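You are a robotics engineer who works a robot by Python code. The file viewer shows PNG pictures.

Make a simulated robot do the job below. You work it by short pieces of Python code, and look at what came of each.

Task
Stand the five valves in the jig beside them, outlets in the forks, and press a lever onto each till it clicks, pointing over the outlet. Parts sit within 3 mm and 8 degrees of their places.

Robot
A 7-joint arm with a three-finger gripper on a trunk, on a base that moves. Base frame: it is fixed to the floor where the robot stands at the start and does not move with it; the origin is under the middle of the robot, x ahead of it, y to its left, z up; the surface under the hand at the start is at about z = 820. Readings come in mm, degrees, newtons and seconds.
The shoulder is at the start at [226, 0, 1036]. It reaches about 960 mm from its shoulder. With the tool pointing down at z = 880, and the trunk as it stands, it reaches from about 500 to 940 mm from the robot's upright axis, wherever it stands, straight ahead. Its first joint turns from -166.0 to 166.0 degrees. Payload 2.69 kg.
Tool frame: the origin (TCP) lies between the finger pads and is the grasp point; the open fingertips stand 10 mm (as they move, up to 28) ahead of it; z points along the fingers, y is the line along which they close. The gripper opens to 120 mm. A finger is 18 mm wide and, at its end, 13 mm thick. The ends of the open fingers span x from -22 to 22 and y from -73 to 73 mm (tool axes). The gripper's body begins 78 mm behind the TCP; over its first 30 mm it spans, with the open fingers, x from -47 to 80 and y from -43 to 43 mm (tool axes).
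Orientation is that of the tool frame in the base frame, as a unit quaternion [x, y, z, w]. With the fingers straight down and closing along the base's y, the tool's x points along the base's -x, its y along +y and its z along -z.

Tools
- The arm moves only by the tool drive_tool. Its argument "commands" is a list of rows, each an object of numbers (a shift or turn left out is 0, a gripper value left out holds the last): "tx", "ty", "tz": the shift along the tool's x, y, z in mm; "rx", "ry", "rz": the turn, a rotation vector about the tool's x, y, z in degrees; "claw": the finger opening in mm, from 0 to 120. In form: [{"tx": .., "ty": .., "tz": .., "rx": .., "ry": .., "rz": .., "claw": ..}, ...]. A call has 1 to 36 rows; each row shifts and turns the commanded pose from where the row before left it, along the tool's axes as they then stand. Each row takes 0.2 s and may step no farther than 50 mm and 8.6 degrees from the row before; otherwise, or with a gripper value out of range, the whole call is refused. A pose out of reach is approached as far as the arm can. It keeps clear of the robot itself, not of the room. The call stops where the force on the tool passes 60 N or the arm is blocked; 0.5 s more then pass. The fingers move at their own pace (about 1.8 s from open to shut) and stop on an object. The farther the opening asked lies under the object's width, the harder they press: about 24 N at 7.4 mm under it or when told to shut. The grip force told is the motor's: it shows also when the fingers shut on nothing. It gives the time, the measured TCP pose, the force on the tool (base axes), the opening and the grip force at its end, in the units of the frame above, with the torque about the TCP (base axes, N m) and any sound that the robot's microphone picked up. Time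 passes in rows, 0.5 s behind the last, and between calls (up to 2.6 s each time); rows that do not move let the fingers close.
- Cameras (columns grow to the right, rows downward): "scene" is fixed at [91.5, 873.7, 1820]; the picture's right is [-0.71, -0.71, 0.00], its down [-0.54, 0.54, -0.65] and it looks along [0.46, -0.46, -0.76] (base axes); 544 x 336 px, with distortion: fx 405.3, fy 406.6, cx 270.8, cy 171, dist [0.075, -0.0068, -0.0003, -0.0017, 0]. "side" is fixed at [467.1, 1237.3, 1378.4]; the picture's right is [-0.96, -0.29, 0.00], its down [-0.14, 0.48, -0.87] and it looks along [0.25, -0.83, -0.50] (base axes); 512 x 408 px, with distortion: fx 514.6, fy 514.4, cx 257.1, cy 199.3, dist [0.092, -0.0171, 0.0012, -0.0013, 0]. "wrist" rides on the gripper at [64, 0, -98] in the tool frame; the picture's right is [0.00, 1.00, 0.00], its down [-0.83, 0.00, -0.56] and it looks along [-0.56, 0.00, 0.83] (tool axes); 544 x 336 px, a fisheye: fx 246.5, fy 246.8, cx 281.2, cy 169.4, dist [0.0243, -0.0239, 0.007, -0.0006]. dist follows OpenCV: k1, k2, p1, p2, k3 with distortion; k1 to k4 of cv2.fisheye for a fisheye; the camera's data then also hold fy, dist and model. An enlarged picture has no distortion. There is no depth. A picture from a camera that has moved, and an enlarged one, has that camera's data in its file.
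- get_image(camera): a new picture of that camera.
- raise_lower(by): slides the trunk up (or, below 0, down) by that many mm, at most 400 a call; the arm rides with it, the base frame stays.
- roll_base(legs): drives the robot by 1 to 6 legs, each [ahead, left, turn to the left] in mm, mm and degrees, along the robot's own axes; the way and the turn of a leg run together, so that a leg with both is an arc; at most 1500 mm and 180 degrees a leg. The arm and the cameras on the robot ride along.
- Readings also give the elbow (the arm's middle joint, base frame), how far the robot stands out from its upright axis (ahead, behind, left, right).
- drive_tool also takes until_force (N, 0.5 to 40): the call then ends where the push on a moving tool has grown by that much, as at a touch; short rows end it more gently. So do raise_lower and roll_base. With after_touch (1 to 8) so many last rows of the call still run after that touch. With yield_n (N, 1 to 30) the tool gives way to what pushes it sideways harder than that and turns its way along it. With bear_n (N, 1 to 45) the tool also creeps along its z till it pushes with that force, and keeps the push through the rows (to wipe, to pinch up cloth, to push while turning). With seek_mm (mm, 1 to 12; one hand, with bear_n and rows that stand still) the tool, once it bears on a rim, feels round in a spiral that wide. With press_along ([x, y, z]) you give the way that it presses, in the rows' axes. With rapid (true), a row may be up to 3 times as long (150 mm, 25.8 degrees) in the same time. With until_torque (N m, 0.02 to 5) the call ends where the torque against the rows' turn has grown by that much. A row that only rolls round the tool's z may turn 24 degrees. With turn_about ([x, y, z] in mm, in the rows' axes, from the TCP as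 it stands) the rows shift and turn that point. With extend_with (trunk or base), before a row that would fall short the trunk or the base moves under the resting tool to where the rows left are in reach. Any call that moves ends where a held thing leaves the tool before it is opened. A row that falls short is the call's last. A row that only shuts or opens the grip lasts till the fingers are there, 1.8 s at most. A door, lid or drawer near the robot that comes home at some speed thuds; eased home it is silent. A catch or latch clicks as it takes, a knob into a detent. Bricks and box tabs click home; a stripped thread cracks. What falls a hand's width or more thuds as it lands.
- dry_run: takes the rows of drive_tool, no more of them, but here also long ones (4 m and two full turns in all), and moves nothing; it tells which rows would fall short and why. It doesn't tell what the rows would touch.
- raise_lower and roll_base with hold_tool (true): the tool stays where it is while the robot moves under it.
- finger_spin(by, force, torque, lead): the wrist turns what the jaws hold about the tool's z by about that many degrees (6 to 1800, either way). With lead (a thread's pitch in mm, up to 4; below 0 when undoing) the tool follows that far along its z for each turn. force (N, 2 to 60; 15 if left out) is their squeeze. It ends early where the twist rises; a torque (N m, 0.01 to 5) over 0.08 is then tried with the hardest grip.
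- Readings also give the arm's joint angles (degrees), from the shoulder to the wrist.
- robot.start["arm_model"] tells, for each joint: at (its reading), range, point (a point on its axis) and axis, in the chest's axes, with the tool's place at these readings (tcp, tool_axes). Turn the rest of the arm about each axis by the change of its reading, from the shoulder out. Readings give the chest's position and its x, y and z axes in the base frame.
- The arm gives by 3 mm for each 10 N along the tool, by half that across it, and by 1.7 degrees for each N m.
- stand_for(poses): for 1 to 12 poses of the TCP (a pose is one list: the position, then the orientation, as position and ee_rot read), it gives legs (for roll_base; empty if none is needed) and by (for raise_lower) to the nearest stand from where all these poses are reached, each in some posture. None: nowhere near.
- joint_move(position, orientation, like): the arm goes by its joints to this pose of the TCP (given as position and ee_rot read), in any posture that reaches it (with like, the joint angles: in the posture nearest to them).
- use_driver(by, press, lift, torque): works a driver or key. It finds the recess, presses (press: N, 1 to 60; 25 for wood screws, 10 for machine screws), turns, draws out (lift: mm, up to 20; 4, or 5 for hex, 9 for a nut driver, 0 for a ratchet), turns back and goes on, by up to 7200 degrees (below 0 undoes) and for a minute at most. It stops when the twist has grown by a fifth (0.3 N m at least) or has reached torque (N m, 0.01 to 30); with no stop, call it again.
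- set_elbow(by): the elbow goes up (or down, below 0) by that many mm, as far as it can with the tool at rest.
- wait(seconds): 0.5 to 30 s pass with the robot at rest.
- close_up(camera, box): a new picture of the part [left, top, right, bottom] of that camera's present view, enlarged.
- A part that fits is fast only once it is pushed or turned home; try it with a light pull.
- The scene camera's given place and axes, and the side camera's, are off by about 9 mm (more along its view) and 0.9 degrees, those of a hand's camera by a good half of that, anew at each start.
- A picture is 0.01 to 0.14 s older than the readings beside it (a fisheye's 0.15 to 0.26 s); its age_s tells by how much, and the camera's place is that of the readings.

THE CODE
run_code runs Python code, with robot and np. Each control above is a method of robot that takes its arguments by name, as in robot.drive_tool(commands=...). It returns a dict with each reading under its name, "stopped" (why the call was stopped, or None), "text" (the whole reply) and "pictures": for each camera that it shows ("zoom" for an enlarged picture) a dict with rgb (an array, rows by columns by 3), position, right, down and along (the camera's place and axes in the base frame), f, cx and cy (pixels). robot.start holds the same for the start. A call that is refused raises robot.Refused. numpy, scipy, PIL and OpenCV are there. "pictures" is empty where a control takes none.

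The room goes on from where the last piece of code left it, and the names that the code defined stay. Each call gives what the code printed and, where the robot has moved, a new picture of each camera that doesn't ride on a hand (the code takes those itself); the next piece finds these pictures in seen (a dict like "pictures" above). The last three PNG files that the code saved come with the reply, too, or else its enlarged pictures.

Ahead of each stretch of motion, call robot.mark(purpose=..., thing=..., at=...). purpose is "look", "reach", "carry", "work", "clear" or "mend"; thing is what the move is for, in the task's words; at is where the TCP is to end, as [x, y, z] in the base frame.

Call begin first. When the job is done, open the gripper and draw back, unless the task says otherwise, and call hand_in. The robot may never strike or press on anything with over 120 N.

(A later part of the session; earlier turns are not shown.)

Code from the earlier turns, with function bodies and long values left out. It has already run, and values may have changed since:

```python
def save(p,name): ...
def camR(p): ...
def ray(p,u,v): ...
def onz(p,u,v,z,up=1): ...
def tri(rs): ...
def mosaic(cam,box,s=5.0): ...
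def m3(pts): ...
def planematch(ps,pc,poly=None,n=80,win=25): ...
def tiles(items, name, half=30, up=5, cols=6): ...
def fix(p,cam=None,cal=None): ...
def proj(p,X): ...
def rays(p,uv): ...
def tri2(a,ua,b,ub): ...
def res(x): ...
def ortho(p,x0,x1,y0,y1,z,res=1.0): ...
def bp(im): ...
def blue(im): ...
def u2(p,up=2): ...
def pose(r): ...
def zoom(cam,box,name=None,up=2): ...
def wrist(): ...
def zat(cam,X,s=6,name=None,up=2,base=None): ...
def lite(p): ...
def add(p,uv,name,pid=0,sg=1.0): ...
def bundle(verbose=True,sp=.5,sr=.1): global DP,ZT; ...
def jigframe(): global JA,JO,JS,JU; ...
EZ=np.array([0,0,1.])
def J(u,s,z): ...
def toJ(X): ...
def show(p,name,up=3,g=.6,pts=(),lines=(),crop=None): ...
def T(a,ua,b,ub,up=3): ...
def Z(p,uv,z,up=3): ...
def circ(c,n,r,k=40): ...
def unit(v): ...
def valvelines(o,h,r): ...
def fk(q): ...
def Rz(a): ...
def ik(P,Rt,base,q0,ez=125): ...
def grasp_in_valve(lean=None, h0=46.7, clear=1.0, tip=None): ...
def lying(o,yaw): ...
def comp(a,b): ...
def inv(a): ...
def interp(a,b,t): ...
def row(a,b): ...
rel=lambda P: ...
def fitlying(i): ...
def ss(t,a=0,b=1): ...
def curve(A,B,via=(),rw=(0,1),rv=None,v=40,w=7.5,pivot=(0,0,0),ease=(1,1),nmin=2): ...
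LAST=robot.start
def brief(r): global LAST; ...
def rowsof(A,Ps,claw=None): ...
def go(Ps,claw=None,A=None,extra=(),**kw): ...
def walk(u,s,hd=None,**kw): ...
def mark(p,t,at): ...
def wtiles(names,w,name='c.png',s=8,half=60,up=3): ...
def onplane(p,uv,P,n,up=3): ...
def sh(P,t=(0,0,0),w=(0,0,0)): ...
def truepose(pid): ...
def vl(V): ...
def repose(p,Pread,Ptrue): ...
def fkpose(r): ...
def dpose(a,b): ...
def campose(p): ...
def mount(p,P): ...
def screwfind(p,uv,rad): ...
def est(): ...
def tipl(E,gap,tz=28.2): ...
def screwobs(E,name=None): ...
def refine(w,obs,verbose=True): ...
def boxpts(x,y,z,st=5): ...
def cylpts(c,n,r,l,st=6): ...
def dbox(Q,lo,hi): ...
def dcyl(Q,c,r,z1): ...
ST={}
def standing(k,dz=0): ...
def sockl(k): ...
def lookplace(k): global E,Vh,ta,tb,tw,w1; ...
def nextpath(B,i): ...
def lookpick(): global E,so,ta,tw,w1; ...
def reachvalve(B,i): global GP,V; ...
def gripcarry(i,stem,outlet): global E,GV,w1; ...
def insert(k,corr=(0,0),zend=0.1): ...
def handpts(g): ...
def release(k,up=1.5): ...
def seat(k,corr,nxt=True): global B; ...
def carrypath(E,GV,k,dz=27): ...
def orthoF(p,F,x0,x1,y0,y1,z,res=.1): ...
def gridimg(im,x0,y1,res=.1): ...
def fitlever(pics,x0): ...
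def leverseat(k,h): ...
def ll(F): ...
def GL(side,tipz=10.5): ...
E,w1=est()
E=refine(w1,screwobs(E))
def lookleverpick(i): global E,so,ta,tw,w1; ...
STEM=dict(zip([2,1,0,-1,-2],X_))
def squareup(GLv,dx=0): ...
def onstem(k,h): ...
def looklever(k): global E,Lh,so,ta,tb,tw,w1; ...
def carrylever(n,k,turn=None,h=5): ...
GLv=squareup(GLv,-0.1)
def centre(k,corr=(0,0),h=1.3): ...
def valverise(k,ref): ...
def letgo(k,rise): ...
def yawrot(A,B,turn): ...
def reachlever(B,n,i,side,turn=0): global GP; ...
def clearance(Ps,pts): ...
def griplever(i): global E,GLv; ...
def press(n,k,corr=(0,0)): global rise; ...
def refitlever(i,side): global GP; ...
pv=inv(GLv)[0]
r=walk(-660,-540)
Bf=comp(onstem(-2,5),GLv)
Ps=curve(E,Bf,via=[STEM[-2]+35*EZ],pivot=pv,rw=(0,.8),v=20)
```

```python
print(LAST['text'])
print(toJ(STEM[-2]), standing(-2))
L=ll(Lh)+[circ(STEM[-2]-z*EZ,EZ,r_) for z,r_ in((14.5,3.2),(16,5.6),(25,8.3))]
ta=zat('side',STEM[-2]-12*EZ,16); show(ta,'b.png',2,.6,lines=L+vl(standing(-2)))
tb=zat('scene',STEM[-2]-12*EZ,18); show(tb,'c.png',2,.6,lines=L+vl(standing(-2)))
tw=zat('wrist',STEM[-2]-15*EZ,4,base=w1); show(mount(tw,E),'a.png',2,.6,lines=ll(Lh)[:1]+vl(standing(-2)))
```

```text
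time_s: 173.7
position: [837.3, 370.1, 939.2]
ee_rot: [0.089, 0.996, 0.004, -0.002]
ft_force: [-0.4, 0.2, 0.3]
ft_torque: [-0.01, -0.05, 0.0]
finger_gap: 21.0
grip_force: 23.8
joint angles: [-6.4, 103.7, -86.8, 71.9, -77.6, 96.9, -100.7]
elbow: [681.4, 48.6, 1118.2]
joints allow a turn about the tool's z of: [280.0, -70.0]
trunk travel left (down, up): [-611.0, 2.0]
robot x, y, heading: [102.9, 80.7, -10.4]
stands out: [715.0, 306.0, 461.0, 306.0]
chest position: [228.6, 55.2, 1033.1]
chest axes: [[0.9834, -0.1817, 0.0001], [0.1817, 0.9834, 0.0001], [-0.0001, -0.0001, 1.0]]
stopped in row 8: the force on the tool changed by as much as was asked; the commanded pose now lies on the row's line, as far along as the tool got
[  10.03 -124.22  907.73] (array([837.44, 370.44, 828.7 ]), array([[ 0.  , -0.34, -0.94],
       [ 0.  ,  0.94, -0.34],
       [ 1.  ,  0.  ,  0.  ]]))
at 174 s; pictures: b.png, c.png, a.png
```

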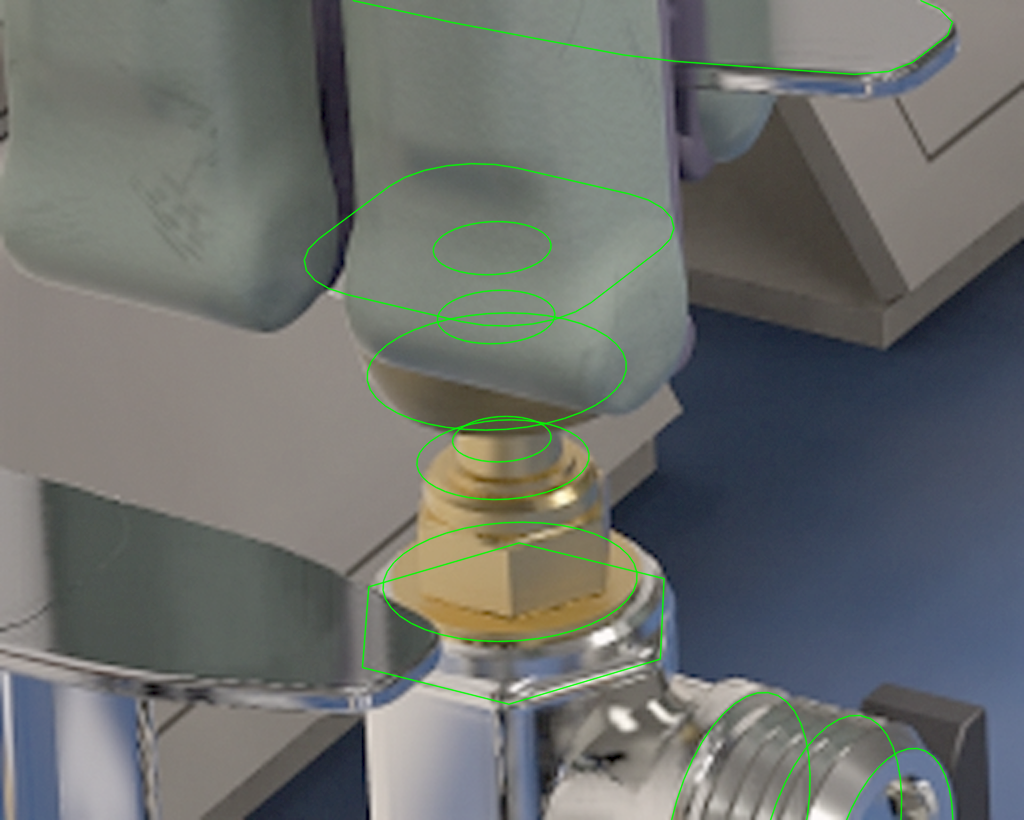

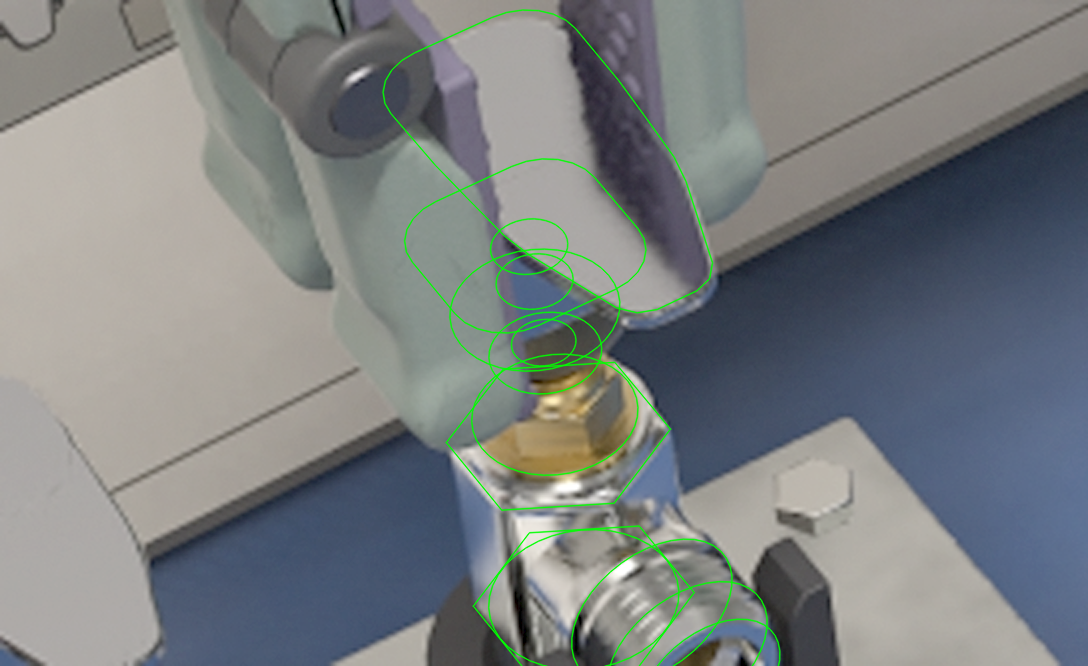

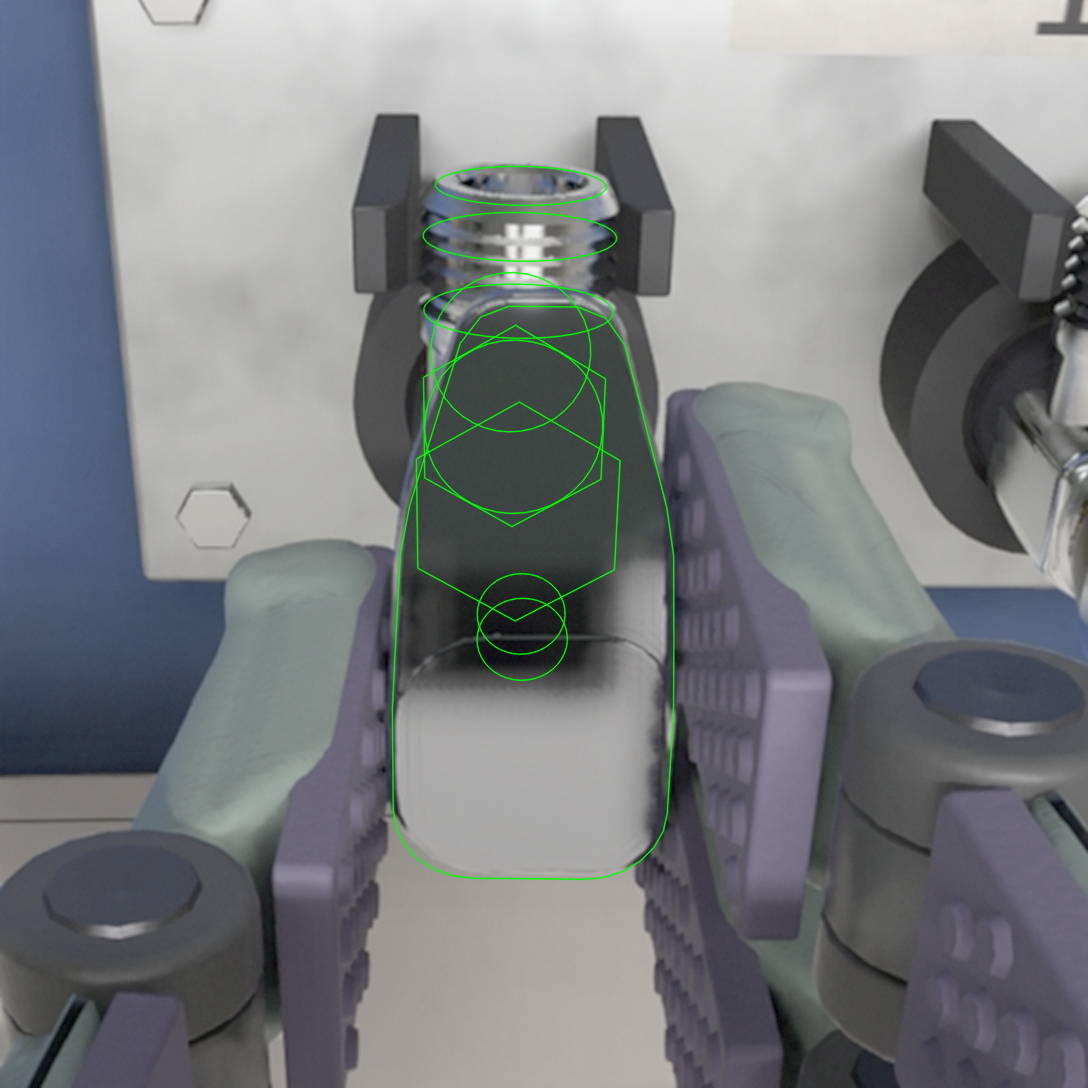

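```python
k=-2; corr=(0.05,0.1)
g=comp(inv(sh(Lh,w=corr[0]*JU+corr[1]*JS)),E)
r=go([comp(onstem(k,h),g) for h in (-9.2,-9.7,-10.7,-12,-14,-16,-18,-20.3)],A=E,until_force=10); looklever(k)
```

```text
t 175.7 pos [837.4, 370.7, 926.1] J [   9.8 -124.   926.1] F [0.6, -0.2, 0.4] T [-0.01, 0.0, 0.02] gap 21.0 23.6 q [-6.6, 103.0, -87.7, 72.3, -78.2, 96.5, -100.5] elb [679.5, 50.7, 1114.6] STOP None {"joints allow a turn about the tool's z of": [280.0, -70.0]}
  n 8 err [ 0.04  0.37 -0.59] [-0.45  0.11  0.06]
refine [ 0.36 -0.74 -0.03  0.11  0.05 -0.04] res [-0.1  0.2  1.2  0.2 -0.3  0.3  0.5  0.1 -0.6 -0.6 -0.2 -0.9 -0.7 -0.5 -0.5 -0.6]
lever-stem u,s,z [  0.35  -0.65 -20.92] [-0.34  0.16  0.02]
at 176 s; pictures: scene, side, a.png, b.png, c.png
```

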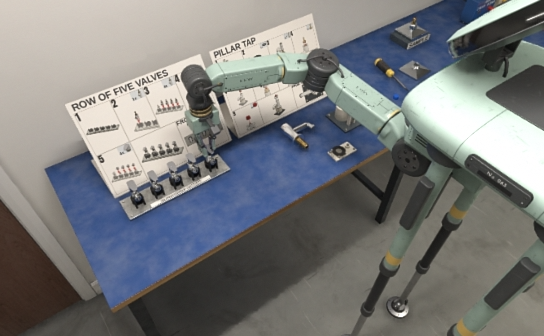

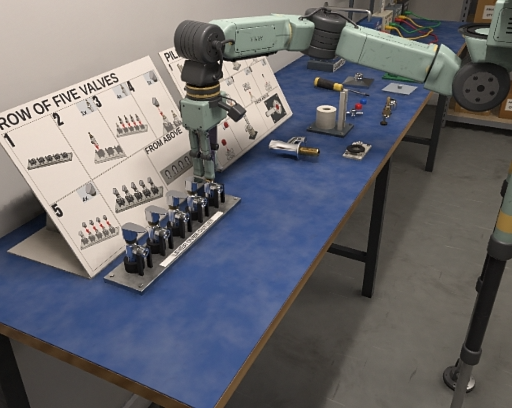

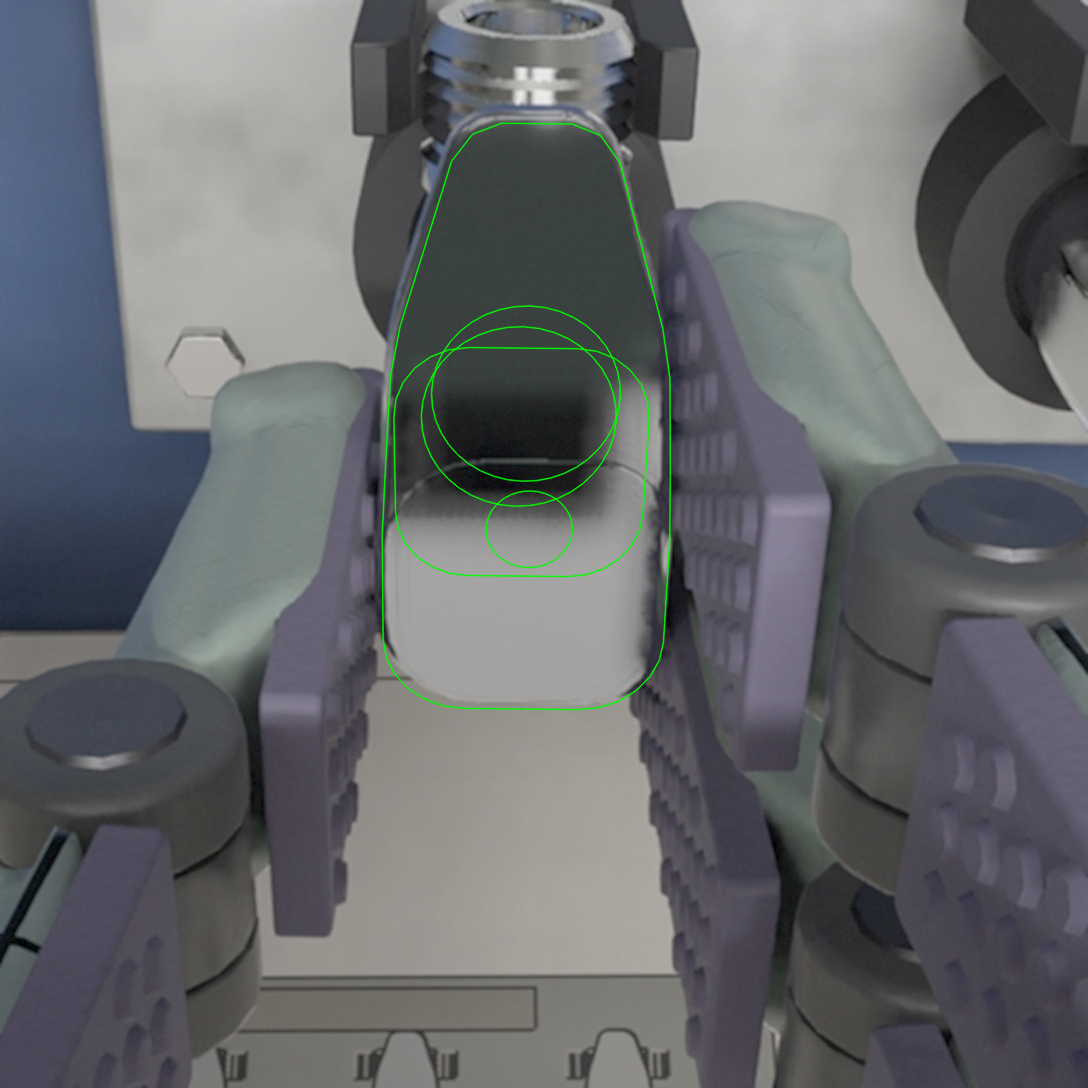

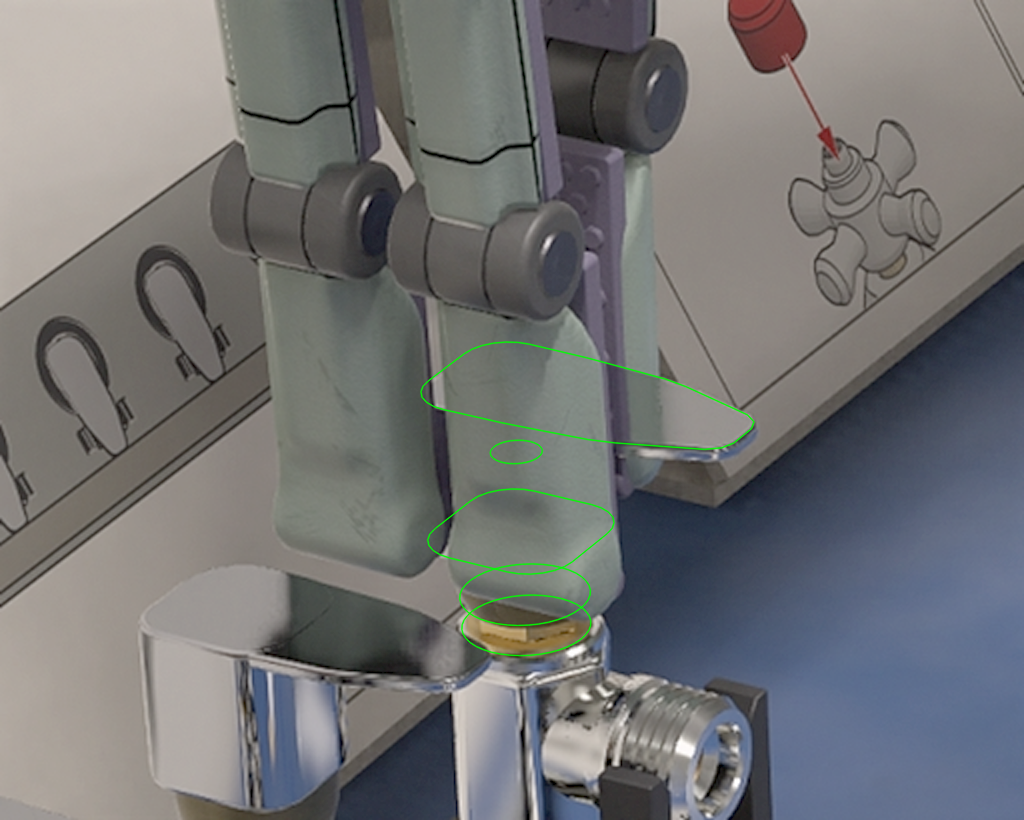

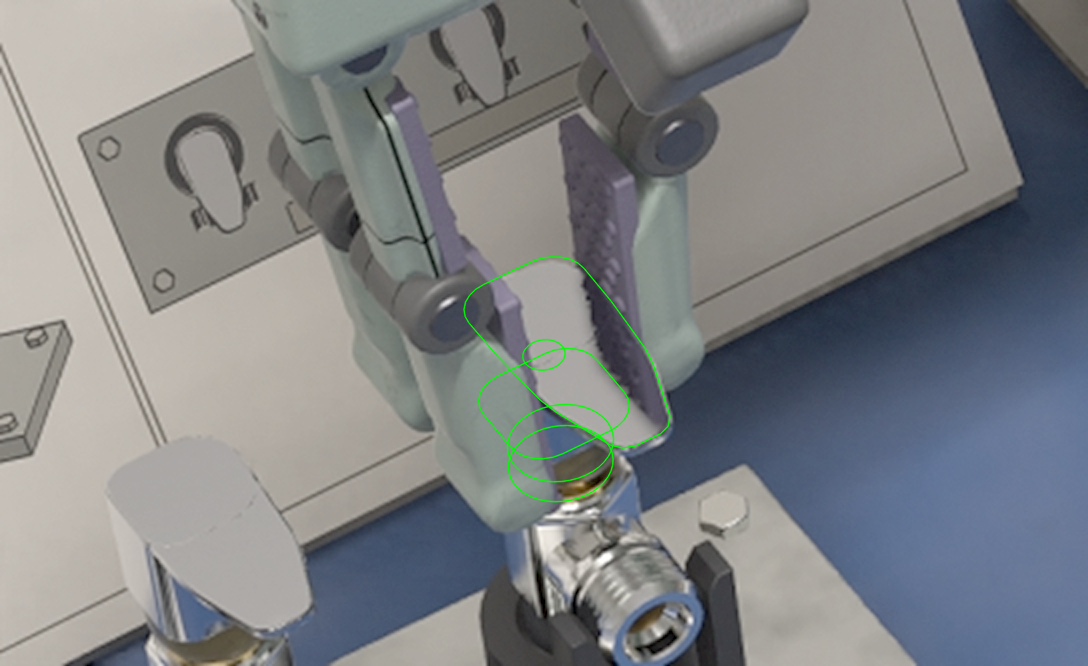

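```python
rise=None
d=Lh[0][2]-STEM[k][2]+33
r=go([sh(E,w=-z*EZ) for z in np.linspace(0,d,9)[1:]],A=E,until_force=25); looklever(k)
print(r.get('heard'),r['stopped'])
if not r['stopped'] and 'snap' in str(r.get('heard')):
    ref=valverise(k,None); go([sh(E,w=z*EZ) for z in (5,9.5,11.5)],A=E); looklever(k); rise=valverise(k,ref)
print('rise',rise)
```

```text
t 177.6 pos [837.9, 369.9, 924.6] J [  10.5 -124.7  924.6] F [1.0, -0.3, 17.6] T [0.02, -0.03, 0.0] gap 21.0 24.4 q [-6.4, 102.7, -87.8, 72.7, -78.6, 95.9, -100.4] elb [678.8, 51.1, 1113.0] STOP None {"joints allow a turn about the tool's z of": [280.0, -70.0], 'heard': 'snap'}
  n 8 err [ 0.14 -0.06 10.61] [ 0.33 -0.32  0.15]
refine [-0.19  0.29 -1.4  -0.03 -0.01 -0.11] res [-0.1 -0.1  0.8 -0.  -0.6  0.2  0.3 -0.2 -0.4  0.   0.5  0.2 -0.5 -0.4 -0.  -0.1]
lever-stem u,s,z [  0.44  -0.19 -23.79] [-0.05 -0.16  0.06]
snap None
t 178.5 pos [837.0, 369.9, 925.5] J [   9.6 -124.8  925.5] F [0.4, 0.1, -1.0] T [0.03, -0.06, 0.02] gap 21.0 23.5 q [-6.5, 103.0, -87.6, 72.3, -78.3, 96.4, -100.5] elb [678.2, 47.3, 1115.5] STOP None {"joints allow a turn about the tool's z of": [280.0, -70.0]}
  n 3 err [-0.71 -0.29 -9.2 ] [-0.29  0.27  0.11]
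refine [ 1.15 -0.04  0.3  -0.01  0.03 -0.13] res [-0.1  0.2  1.4 -0.  -0.5  0.3  0.4 -0.  -0.1 -0.5 -0.6 -0.4 -0.3 -0.5]
lever-stem u,s,z [  0.77  -0.68 -21.19] [-0.35  0.13  0.04]
valve rose 2.6 match 0.95
rise 2.5942497019391006
at 179 s; pictures: scene, side, b.png, c.png, d.png
```

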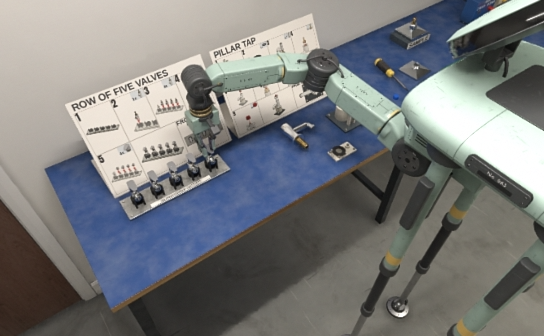

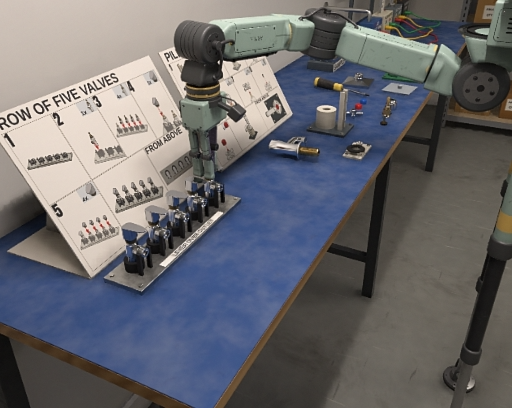

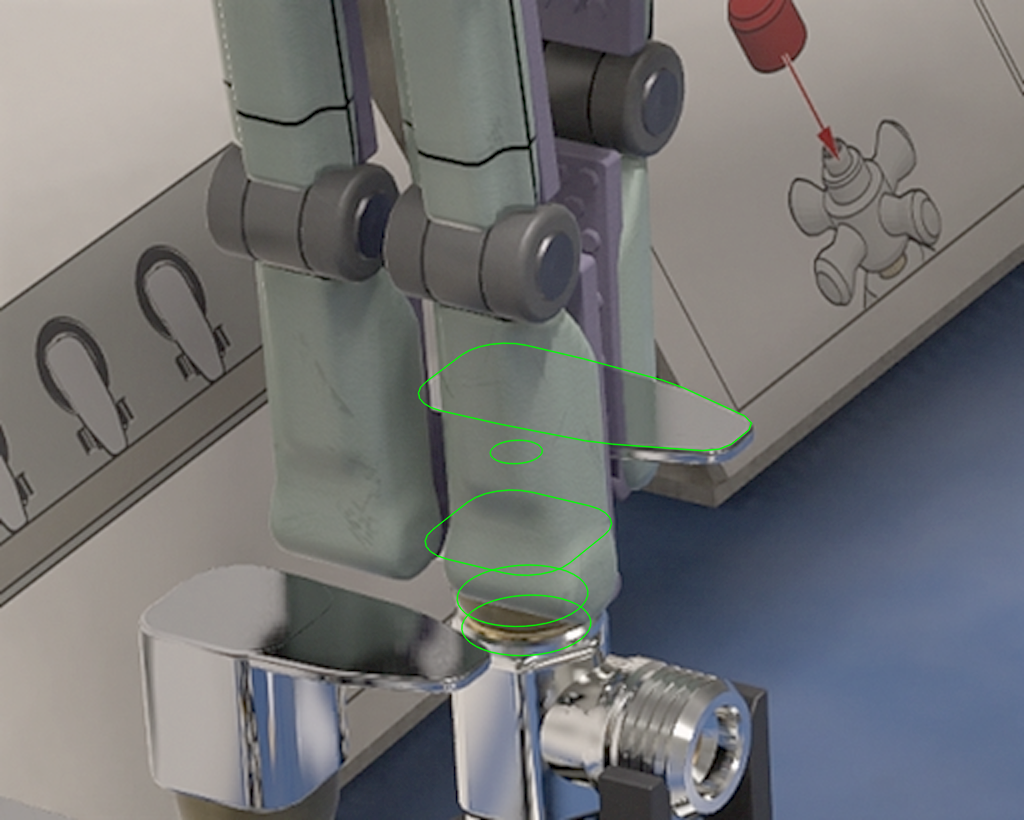

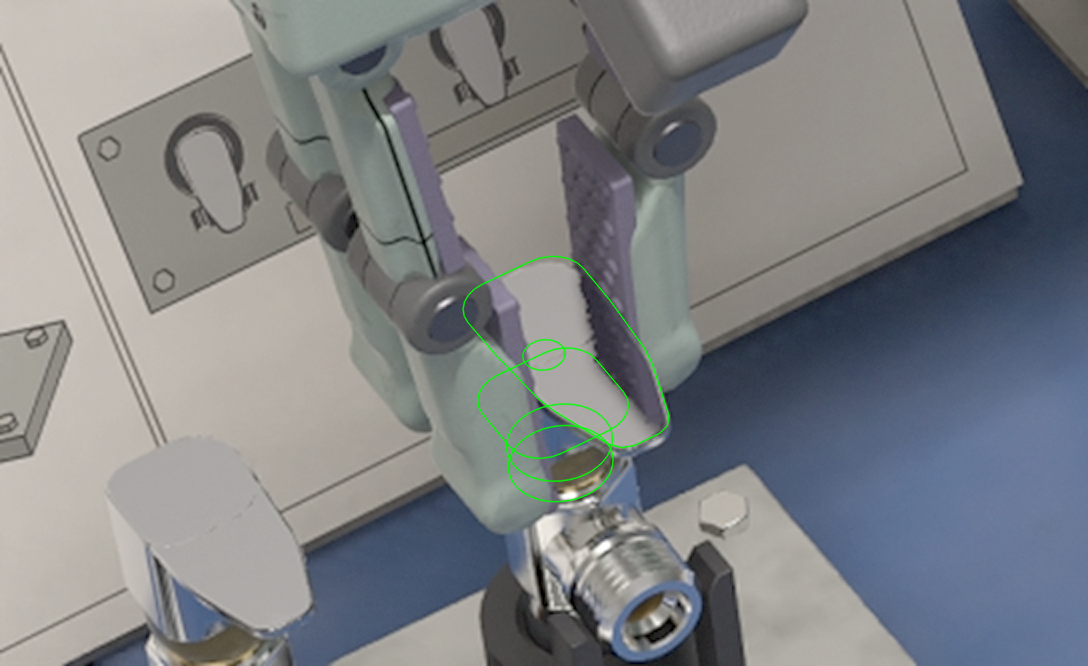

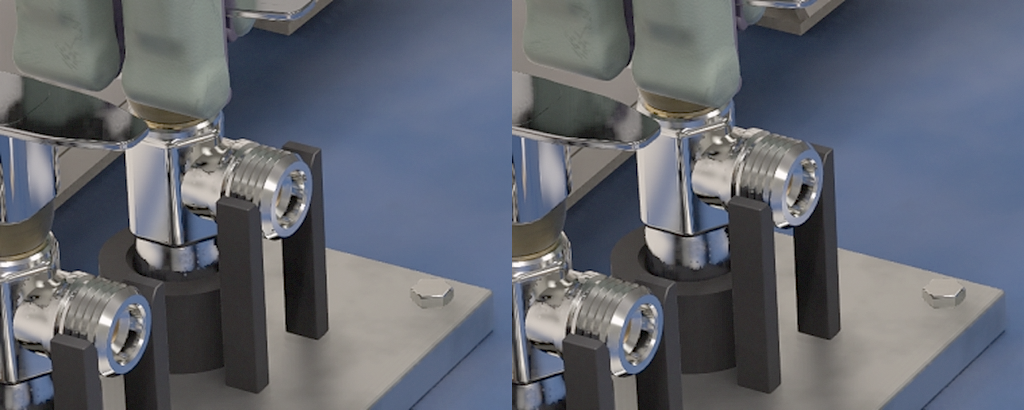

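```python
A=sh(E,w=-(rise+.2)*EZ-0.3*JU+0.3*JS); B=sh(A,w=150*EZ-90*JU-40*JS)
Ps=curve(A,B,via=[A[0]+60*EZ,A[0]+120*EZ],v=32)
print(len(Ps),clearance([A]+Ps,handpts(35)))
for P in Ps: print(toJ(P[0]).round(1),end=' ')
rs=rowsof(E,[A])+[{'claw':35}]+rowsof(A,Ps)
d=robot.dry_run(commands=rs); print(d['text']); assert 'every row is in reach' in d['text']
mark('clear','lever on its valve',B[0])
r=robot.drive_tool(commands=rs); brief(r); ST[-2]=True
Lall=sum([ll(onstem(k,-24))+vl(standing(k))[-1:] for k in range(-2,3)],[])
show(zat('side',STEM[0]-20*EZ,3.5),'a.png',3,.7,lines=Lall)
show(zat('scene',STEM[0]-25*EZ,4.2),'b.png',3,.7,lines=Lall)
show(zat('scene',STEM[0]-25*EZ,4.2),'c.png',3,.7)
```

```text
9 {'table': 78.0, 'board': 68.0, 'posts': 24.3, 'standing': 9.9, 'fork': 436.9, 'pillar': 444.9, 'tap': 225.0, 'head': 626.9, 'shroud': 692.6, 'shower': 818.6, 'ring': 332.4, 'sample': 1011.5}
[  10.4 -124.4  932.1] [   9.9 -124.6  954.2] [   6.9 -125.9  982.6] [  -1.1 -129.4 1009.7] [ -15.6 -135.9 1033.4] [ -35.6 -144.8 1051.6] [ -58.8 -155.1 1064.8] [ -73.8 -161.8 1071. ] [ -79.6 -164.3 1073. ] every row is in reach
t 181.6 pos [740.2, 345.9, 1074.5] J [ -81.4 -165.7 1074.5] F [-0.1, 0.2, 1.0] T [0.05, 0.0, 0.03] gap 35.4 0.1 q [-0.5, 115.1, -75.2, 83.4, -65.8, 106.4, -89.6] elb [648.3, 15.2, 1194.4] STOP None {"joints allow a turn about the tool's z of": [260.0, -80.0]}
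at 182 s; pictures: scene, side, a.png, b.png, c.png
```

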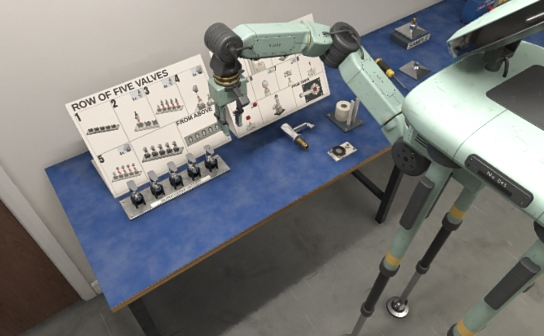

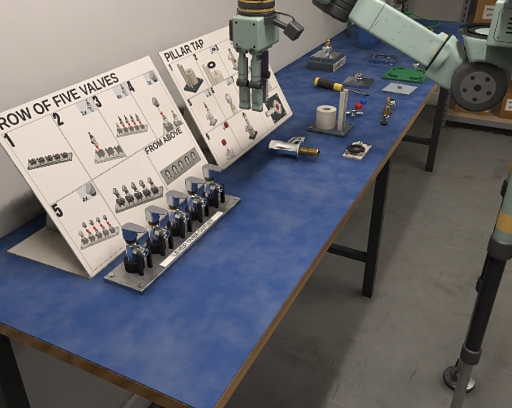

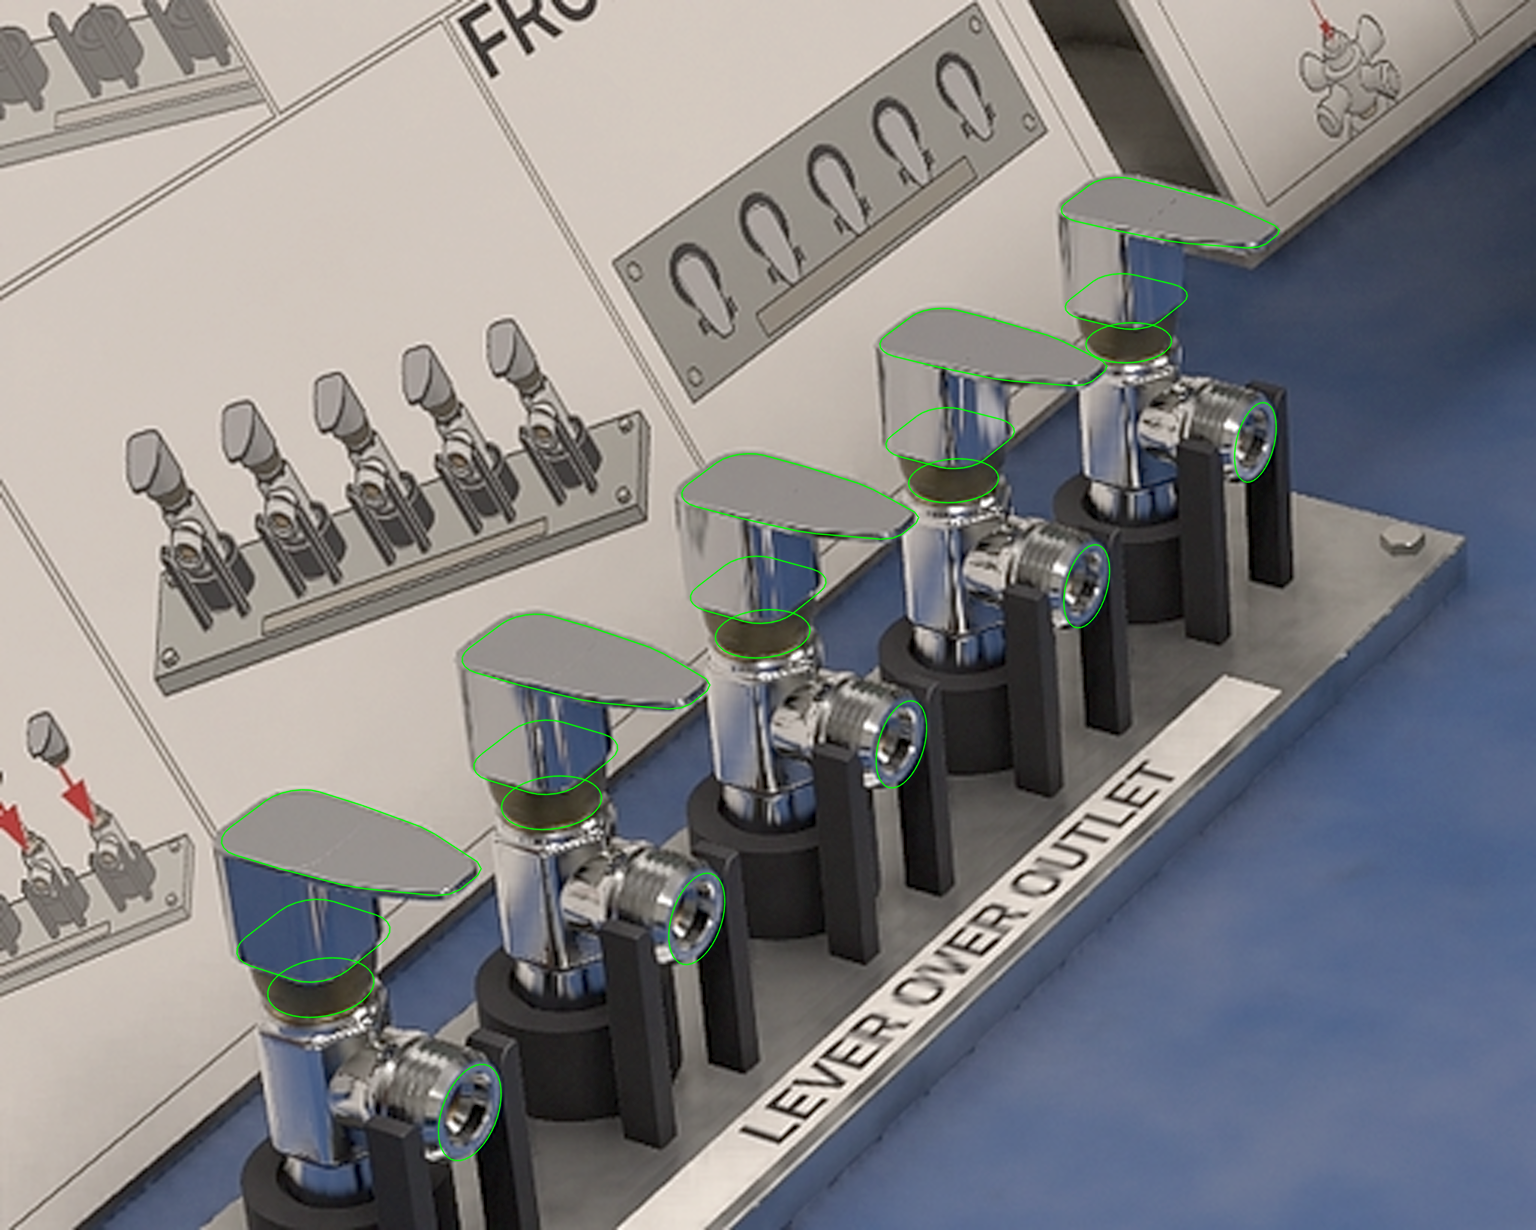

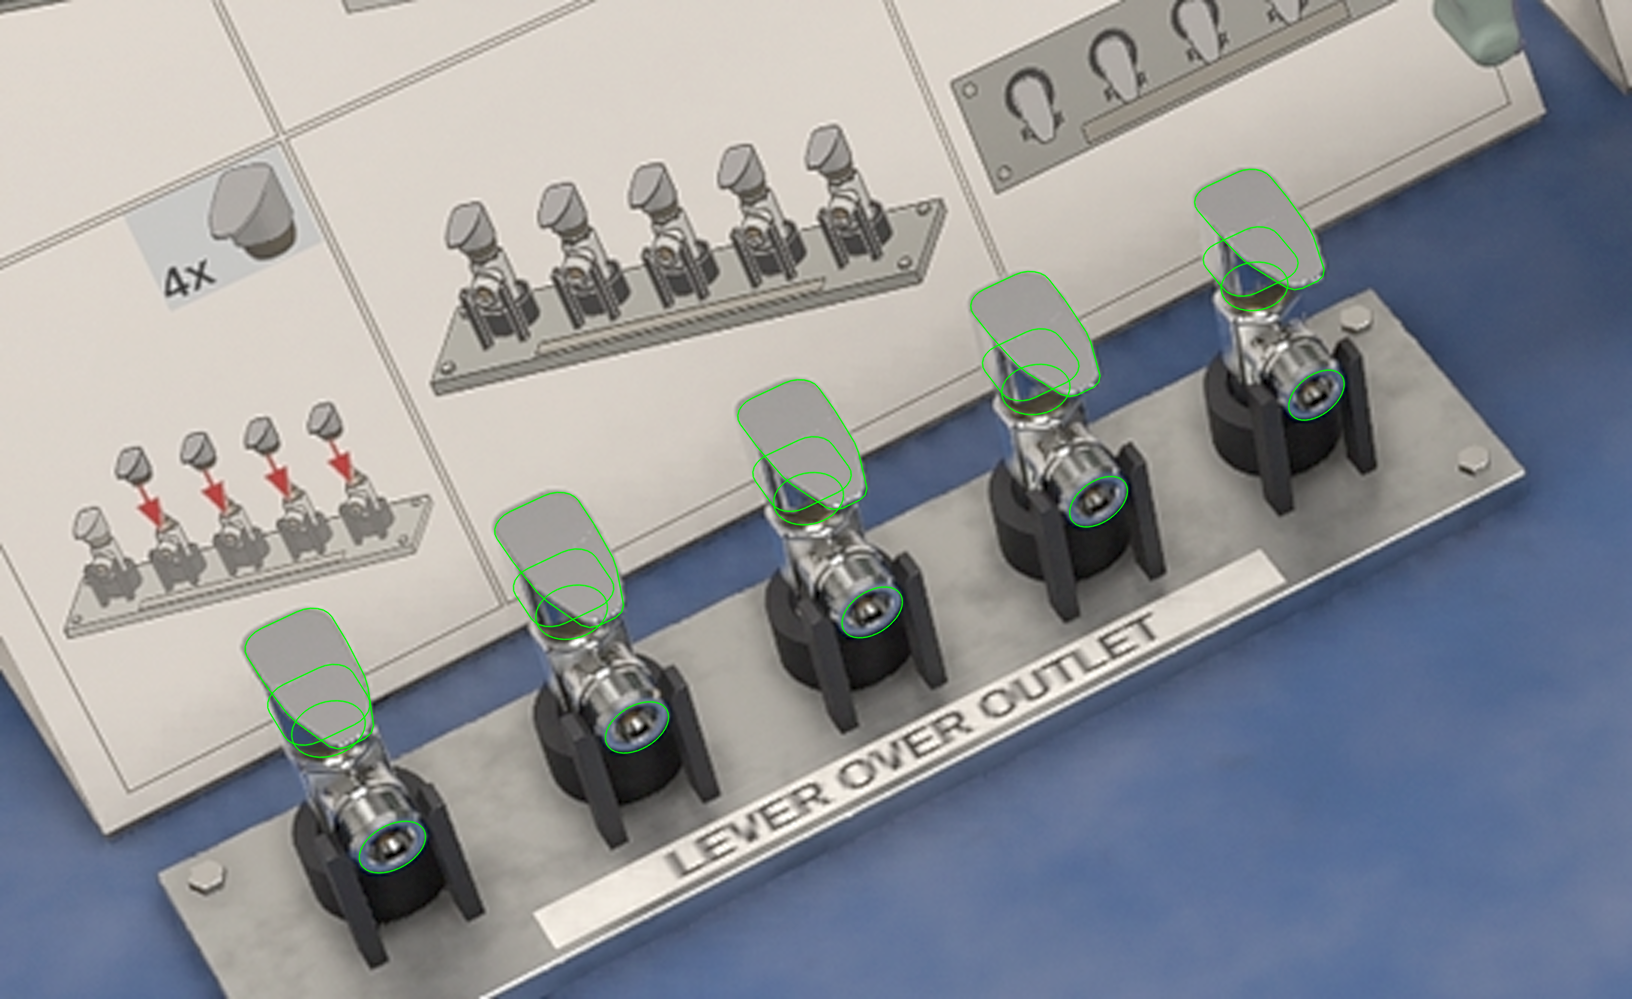

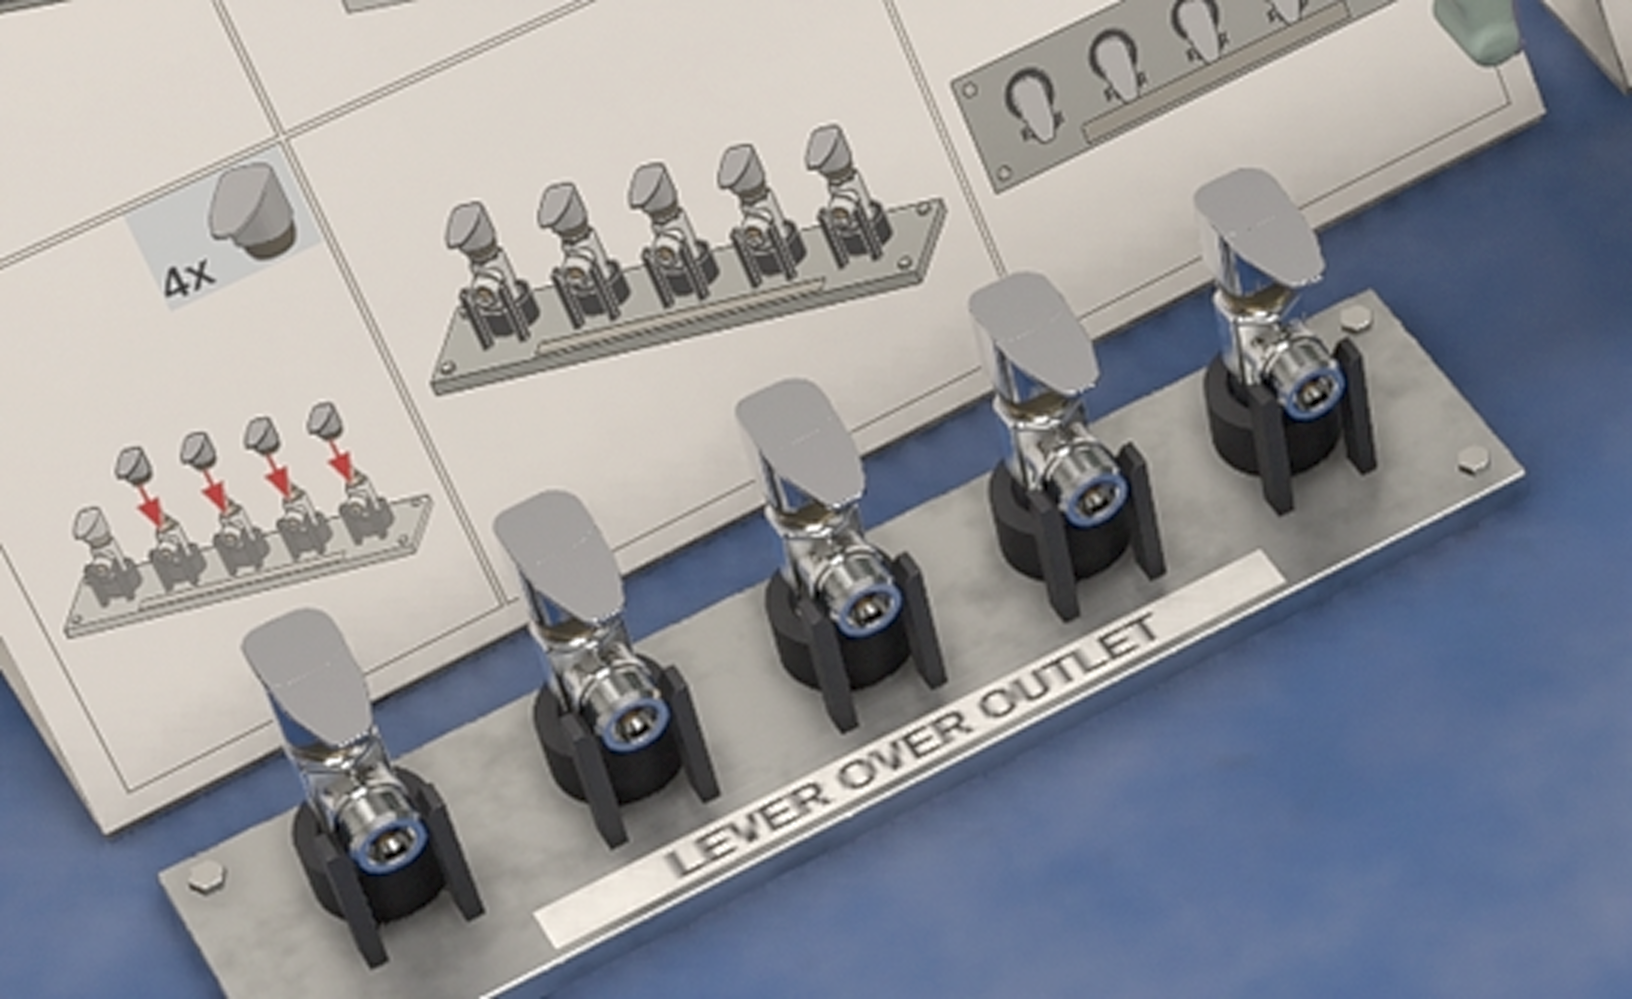

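```python
from PIL import Image
import cv2
for cam,nm,box in (('scene','a.png',(180,0,544,190)),('side','b.png',(230,0,512,180))):
    a=robot.start['pictures'][cam]['rgb']; b=robot.get_image(camera=cam)['pictures'][cam]['rgb']
    l,t,r_,bt=box
    im=np.vstack([np.asarray(a)[t:bt,l:r_],np.asarray(b)[t:bt,l:r_]]).astype(np.uint8)
    Image.fromarray(cv2.resize(im,None,fx=3.3,fy=3.3,interpolation=cv2.INTER_CUBIC)).save(nm)
```

```text
at 182 s; pictures: a.png, b.png
```

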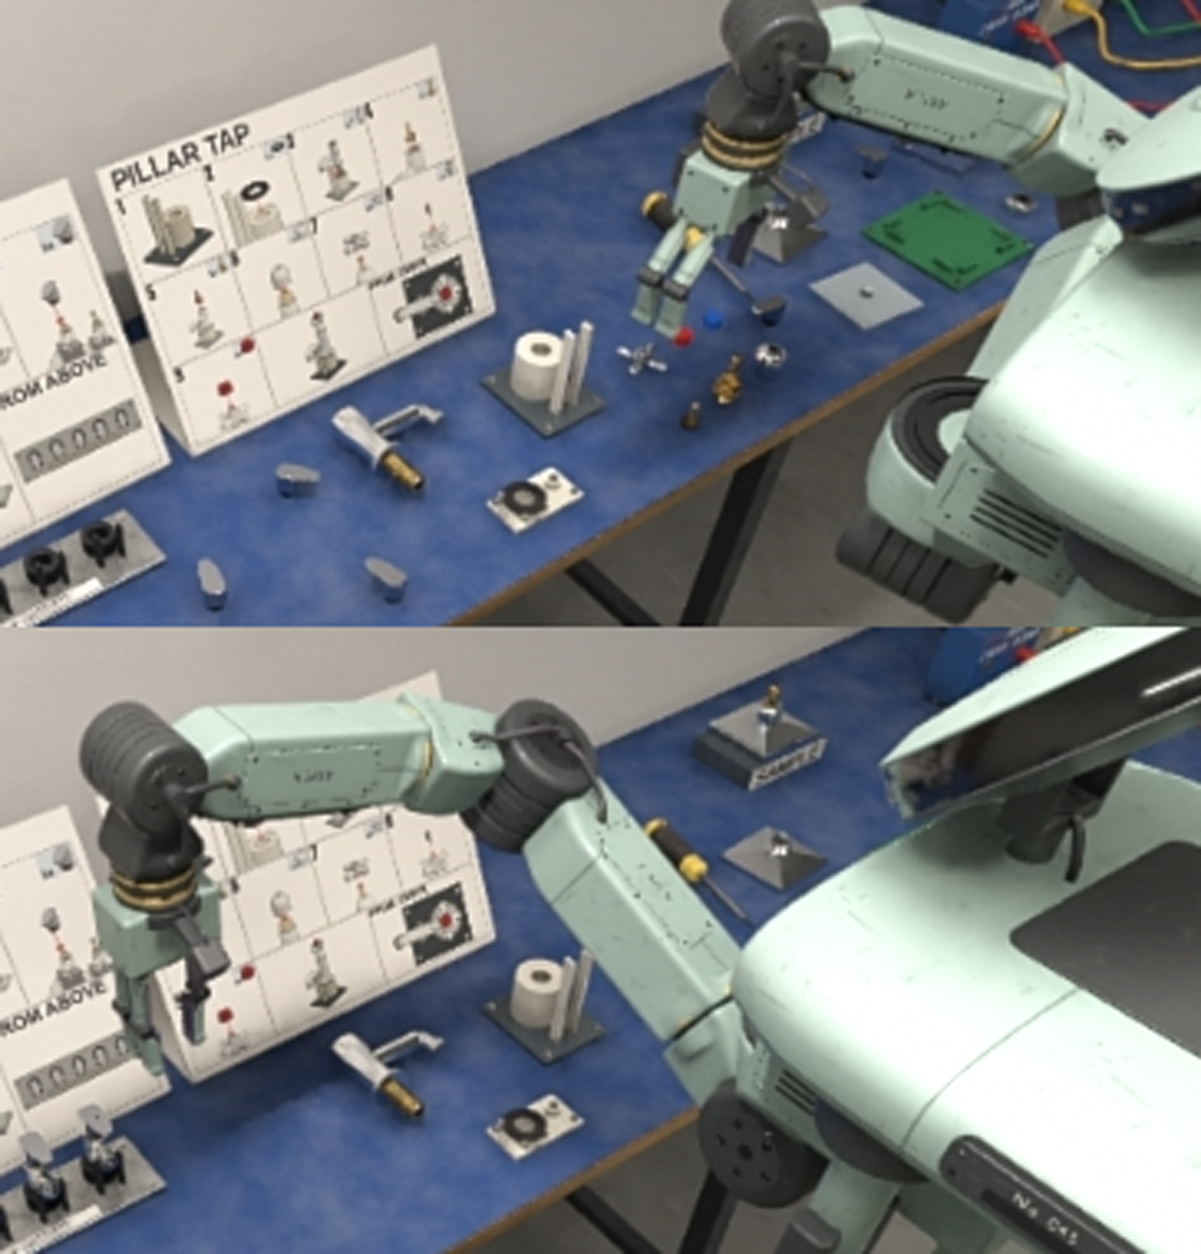

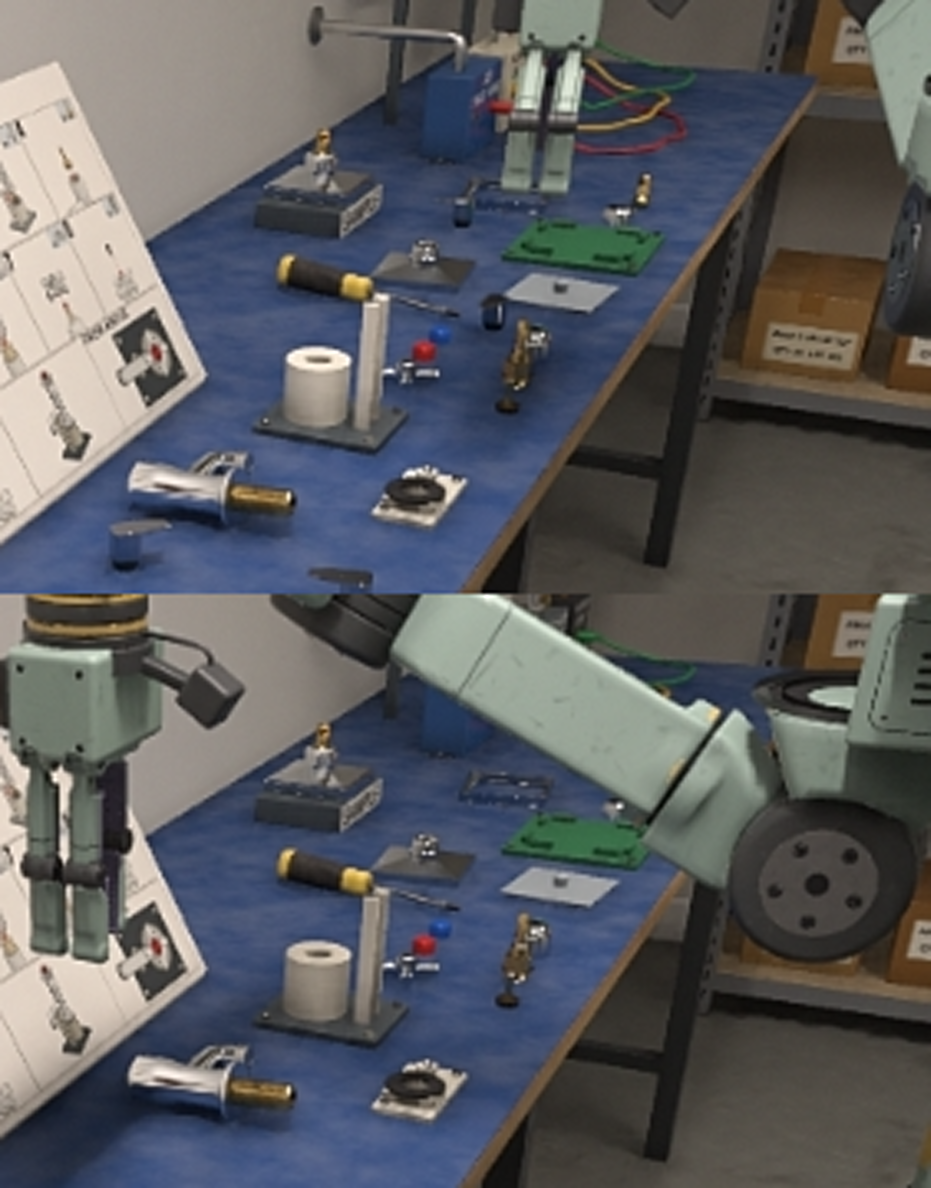

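Request:
hand_in()

```text
Handed in.
```

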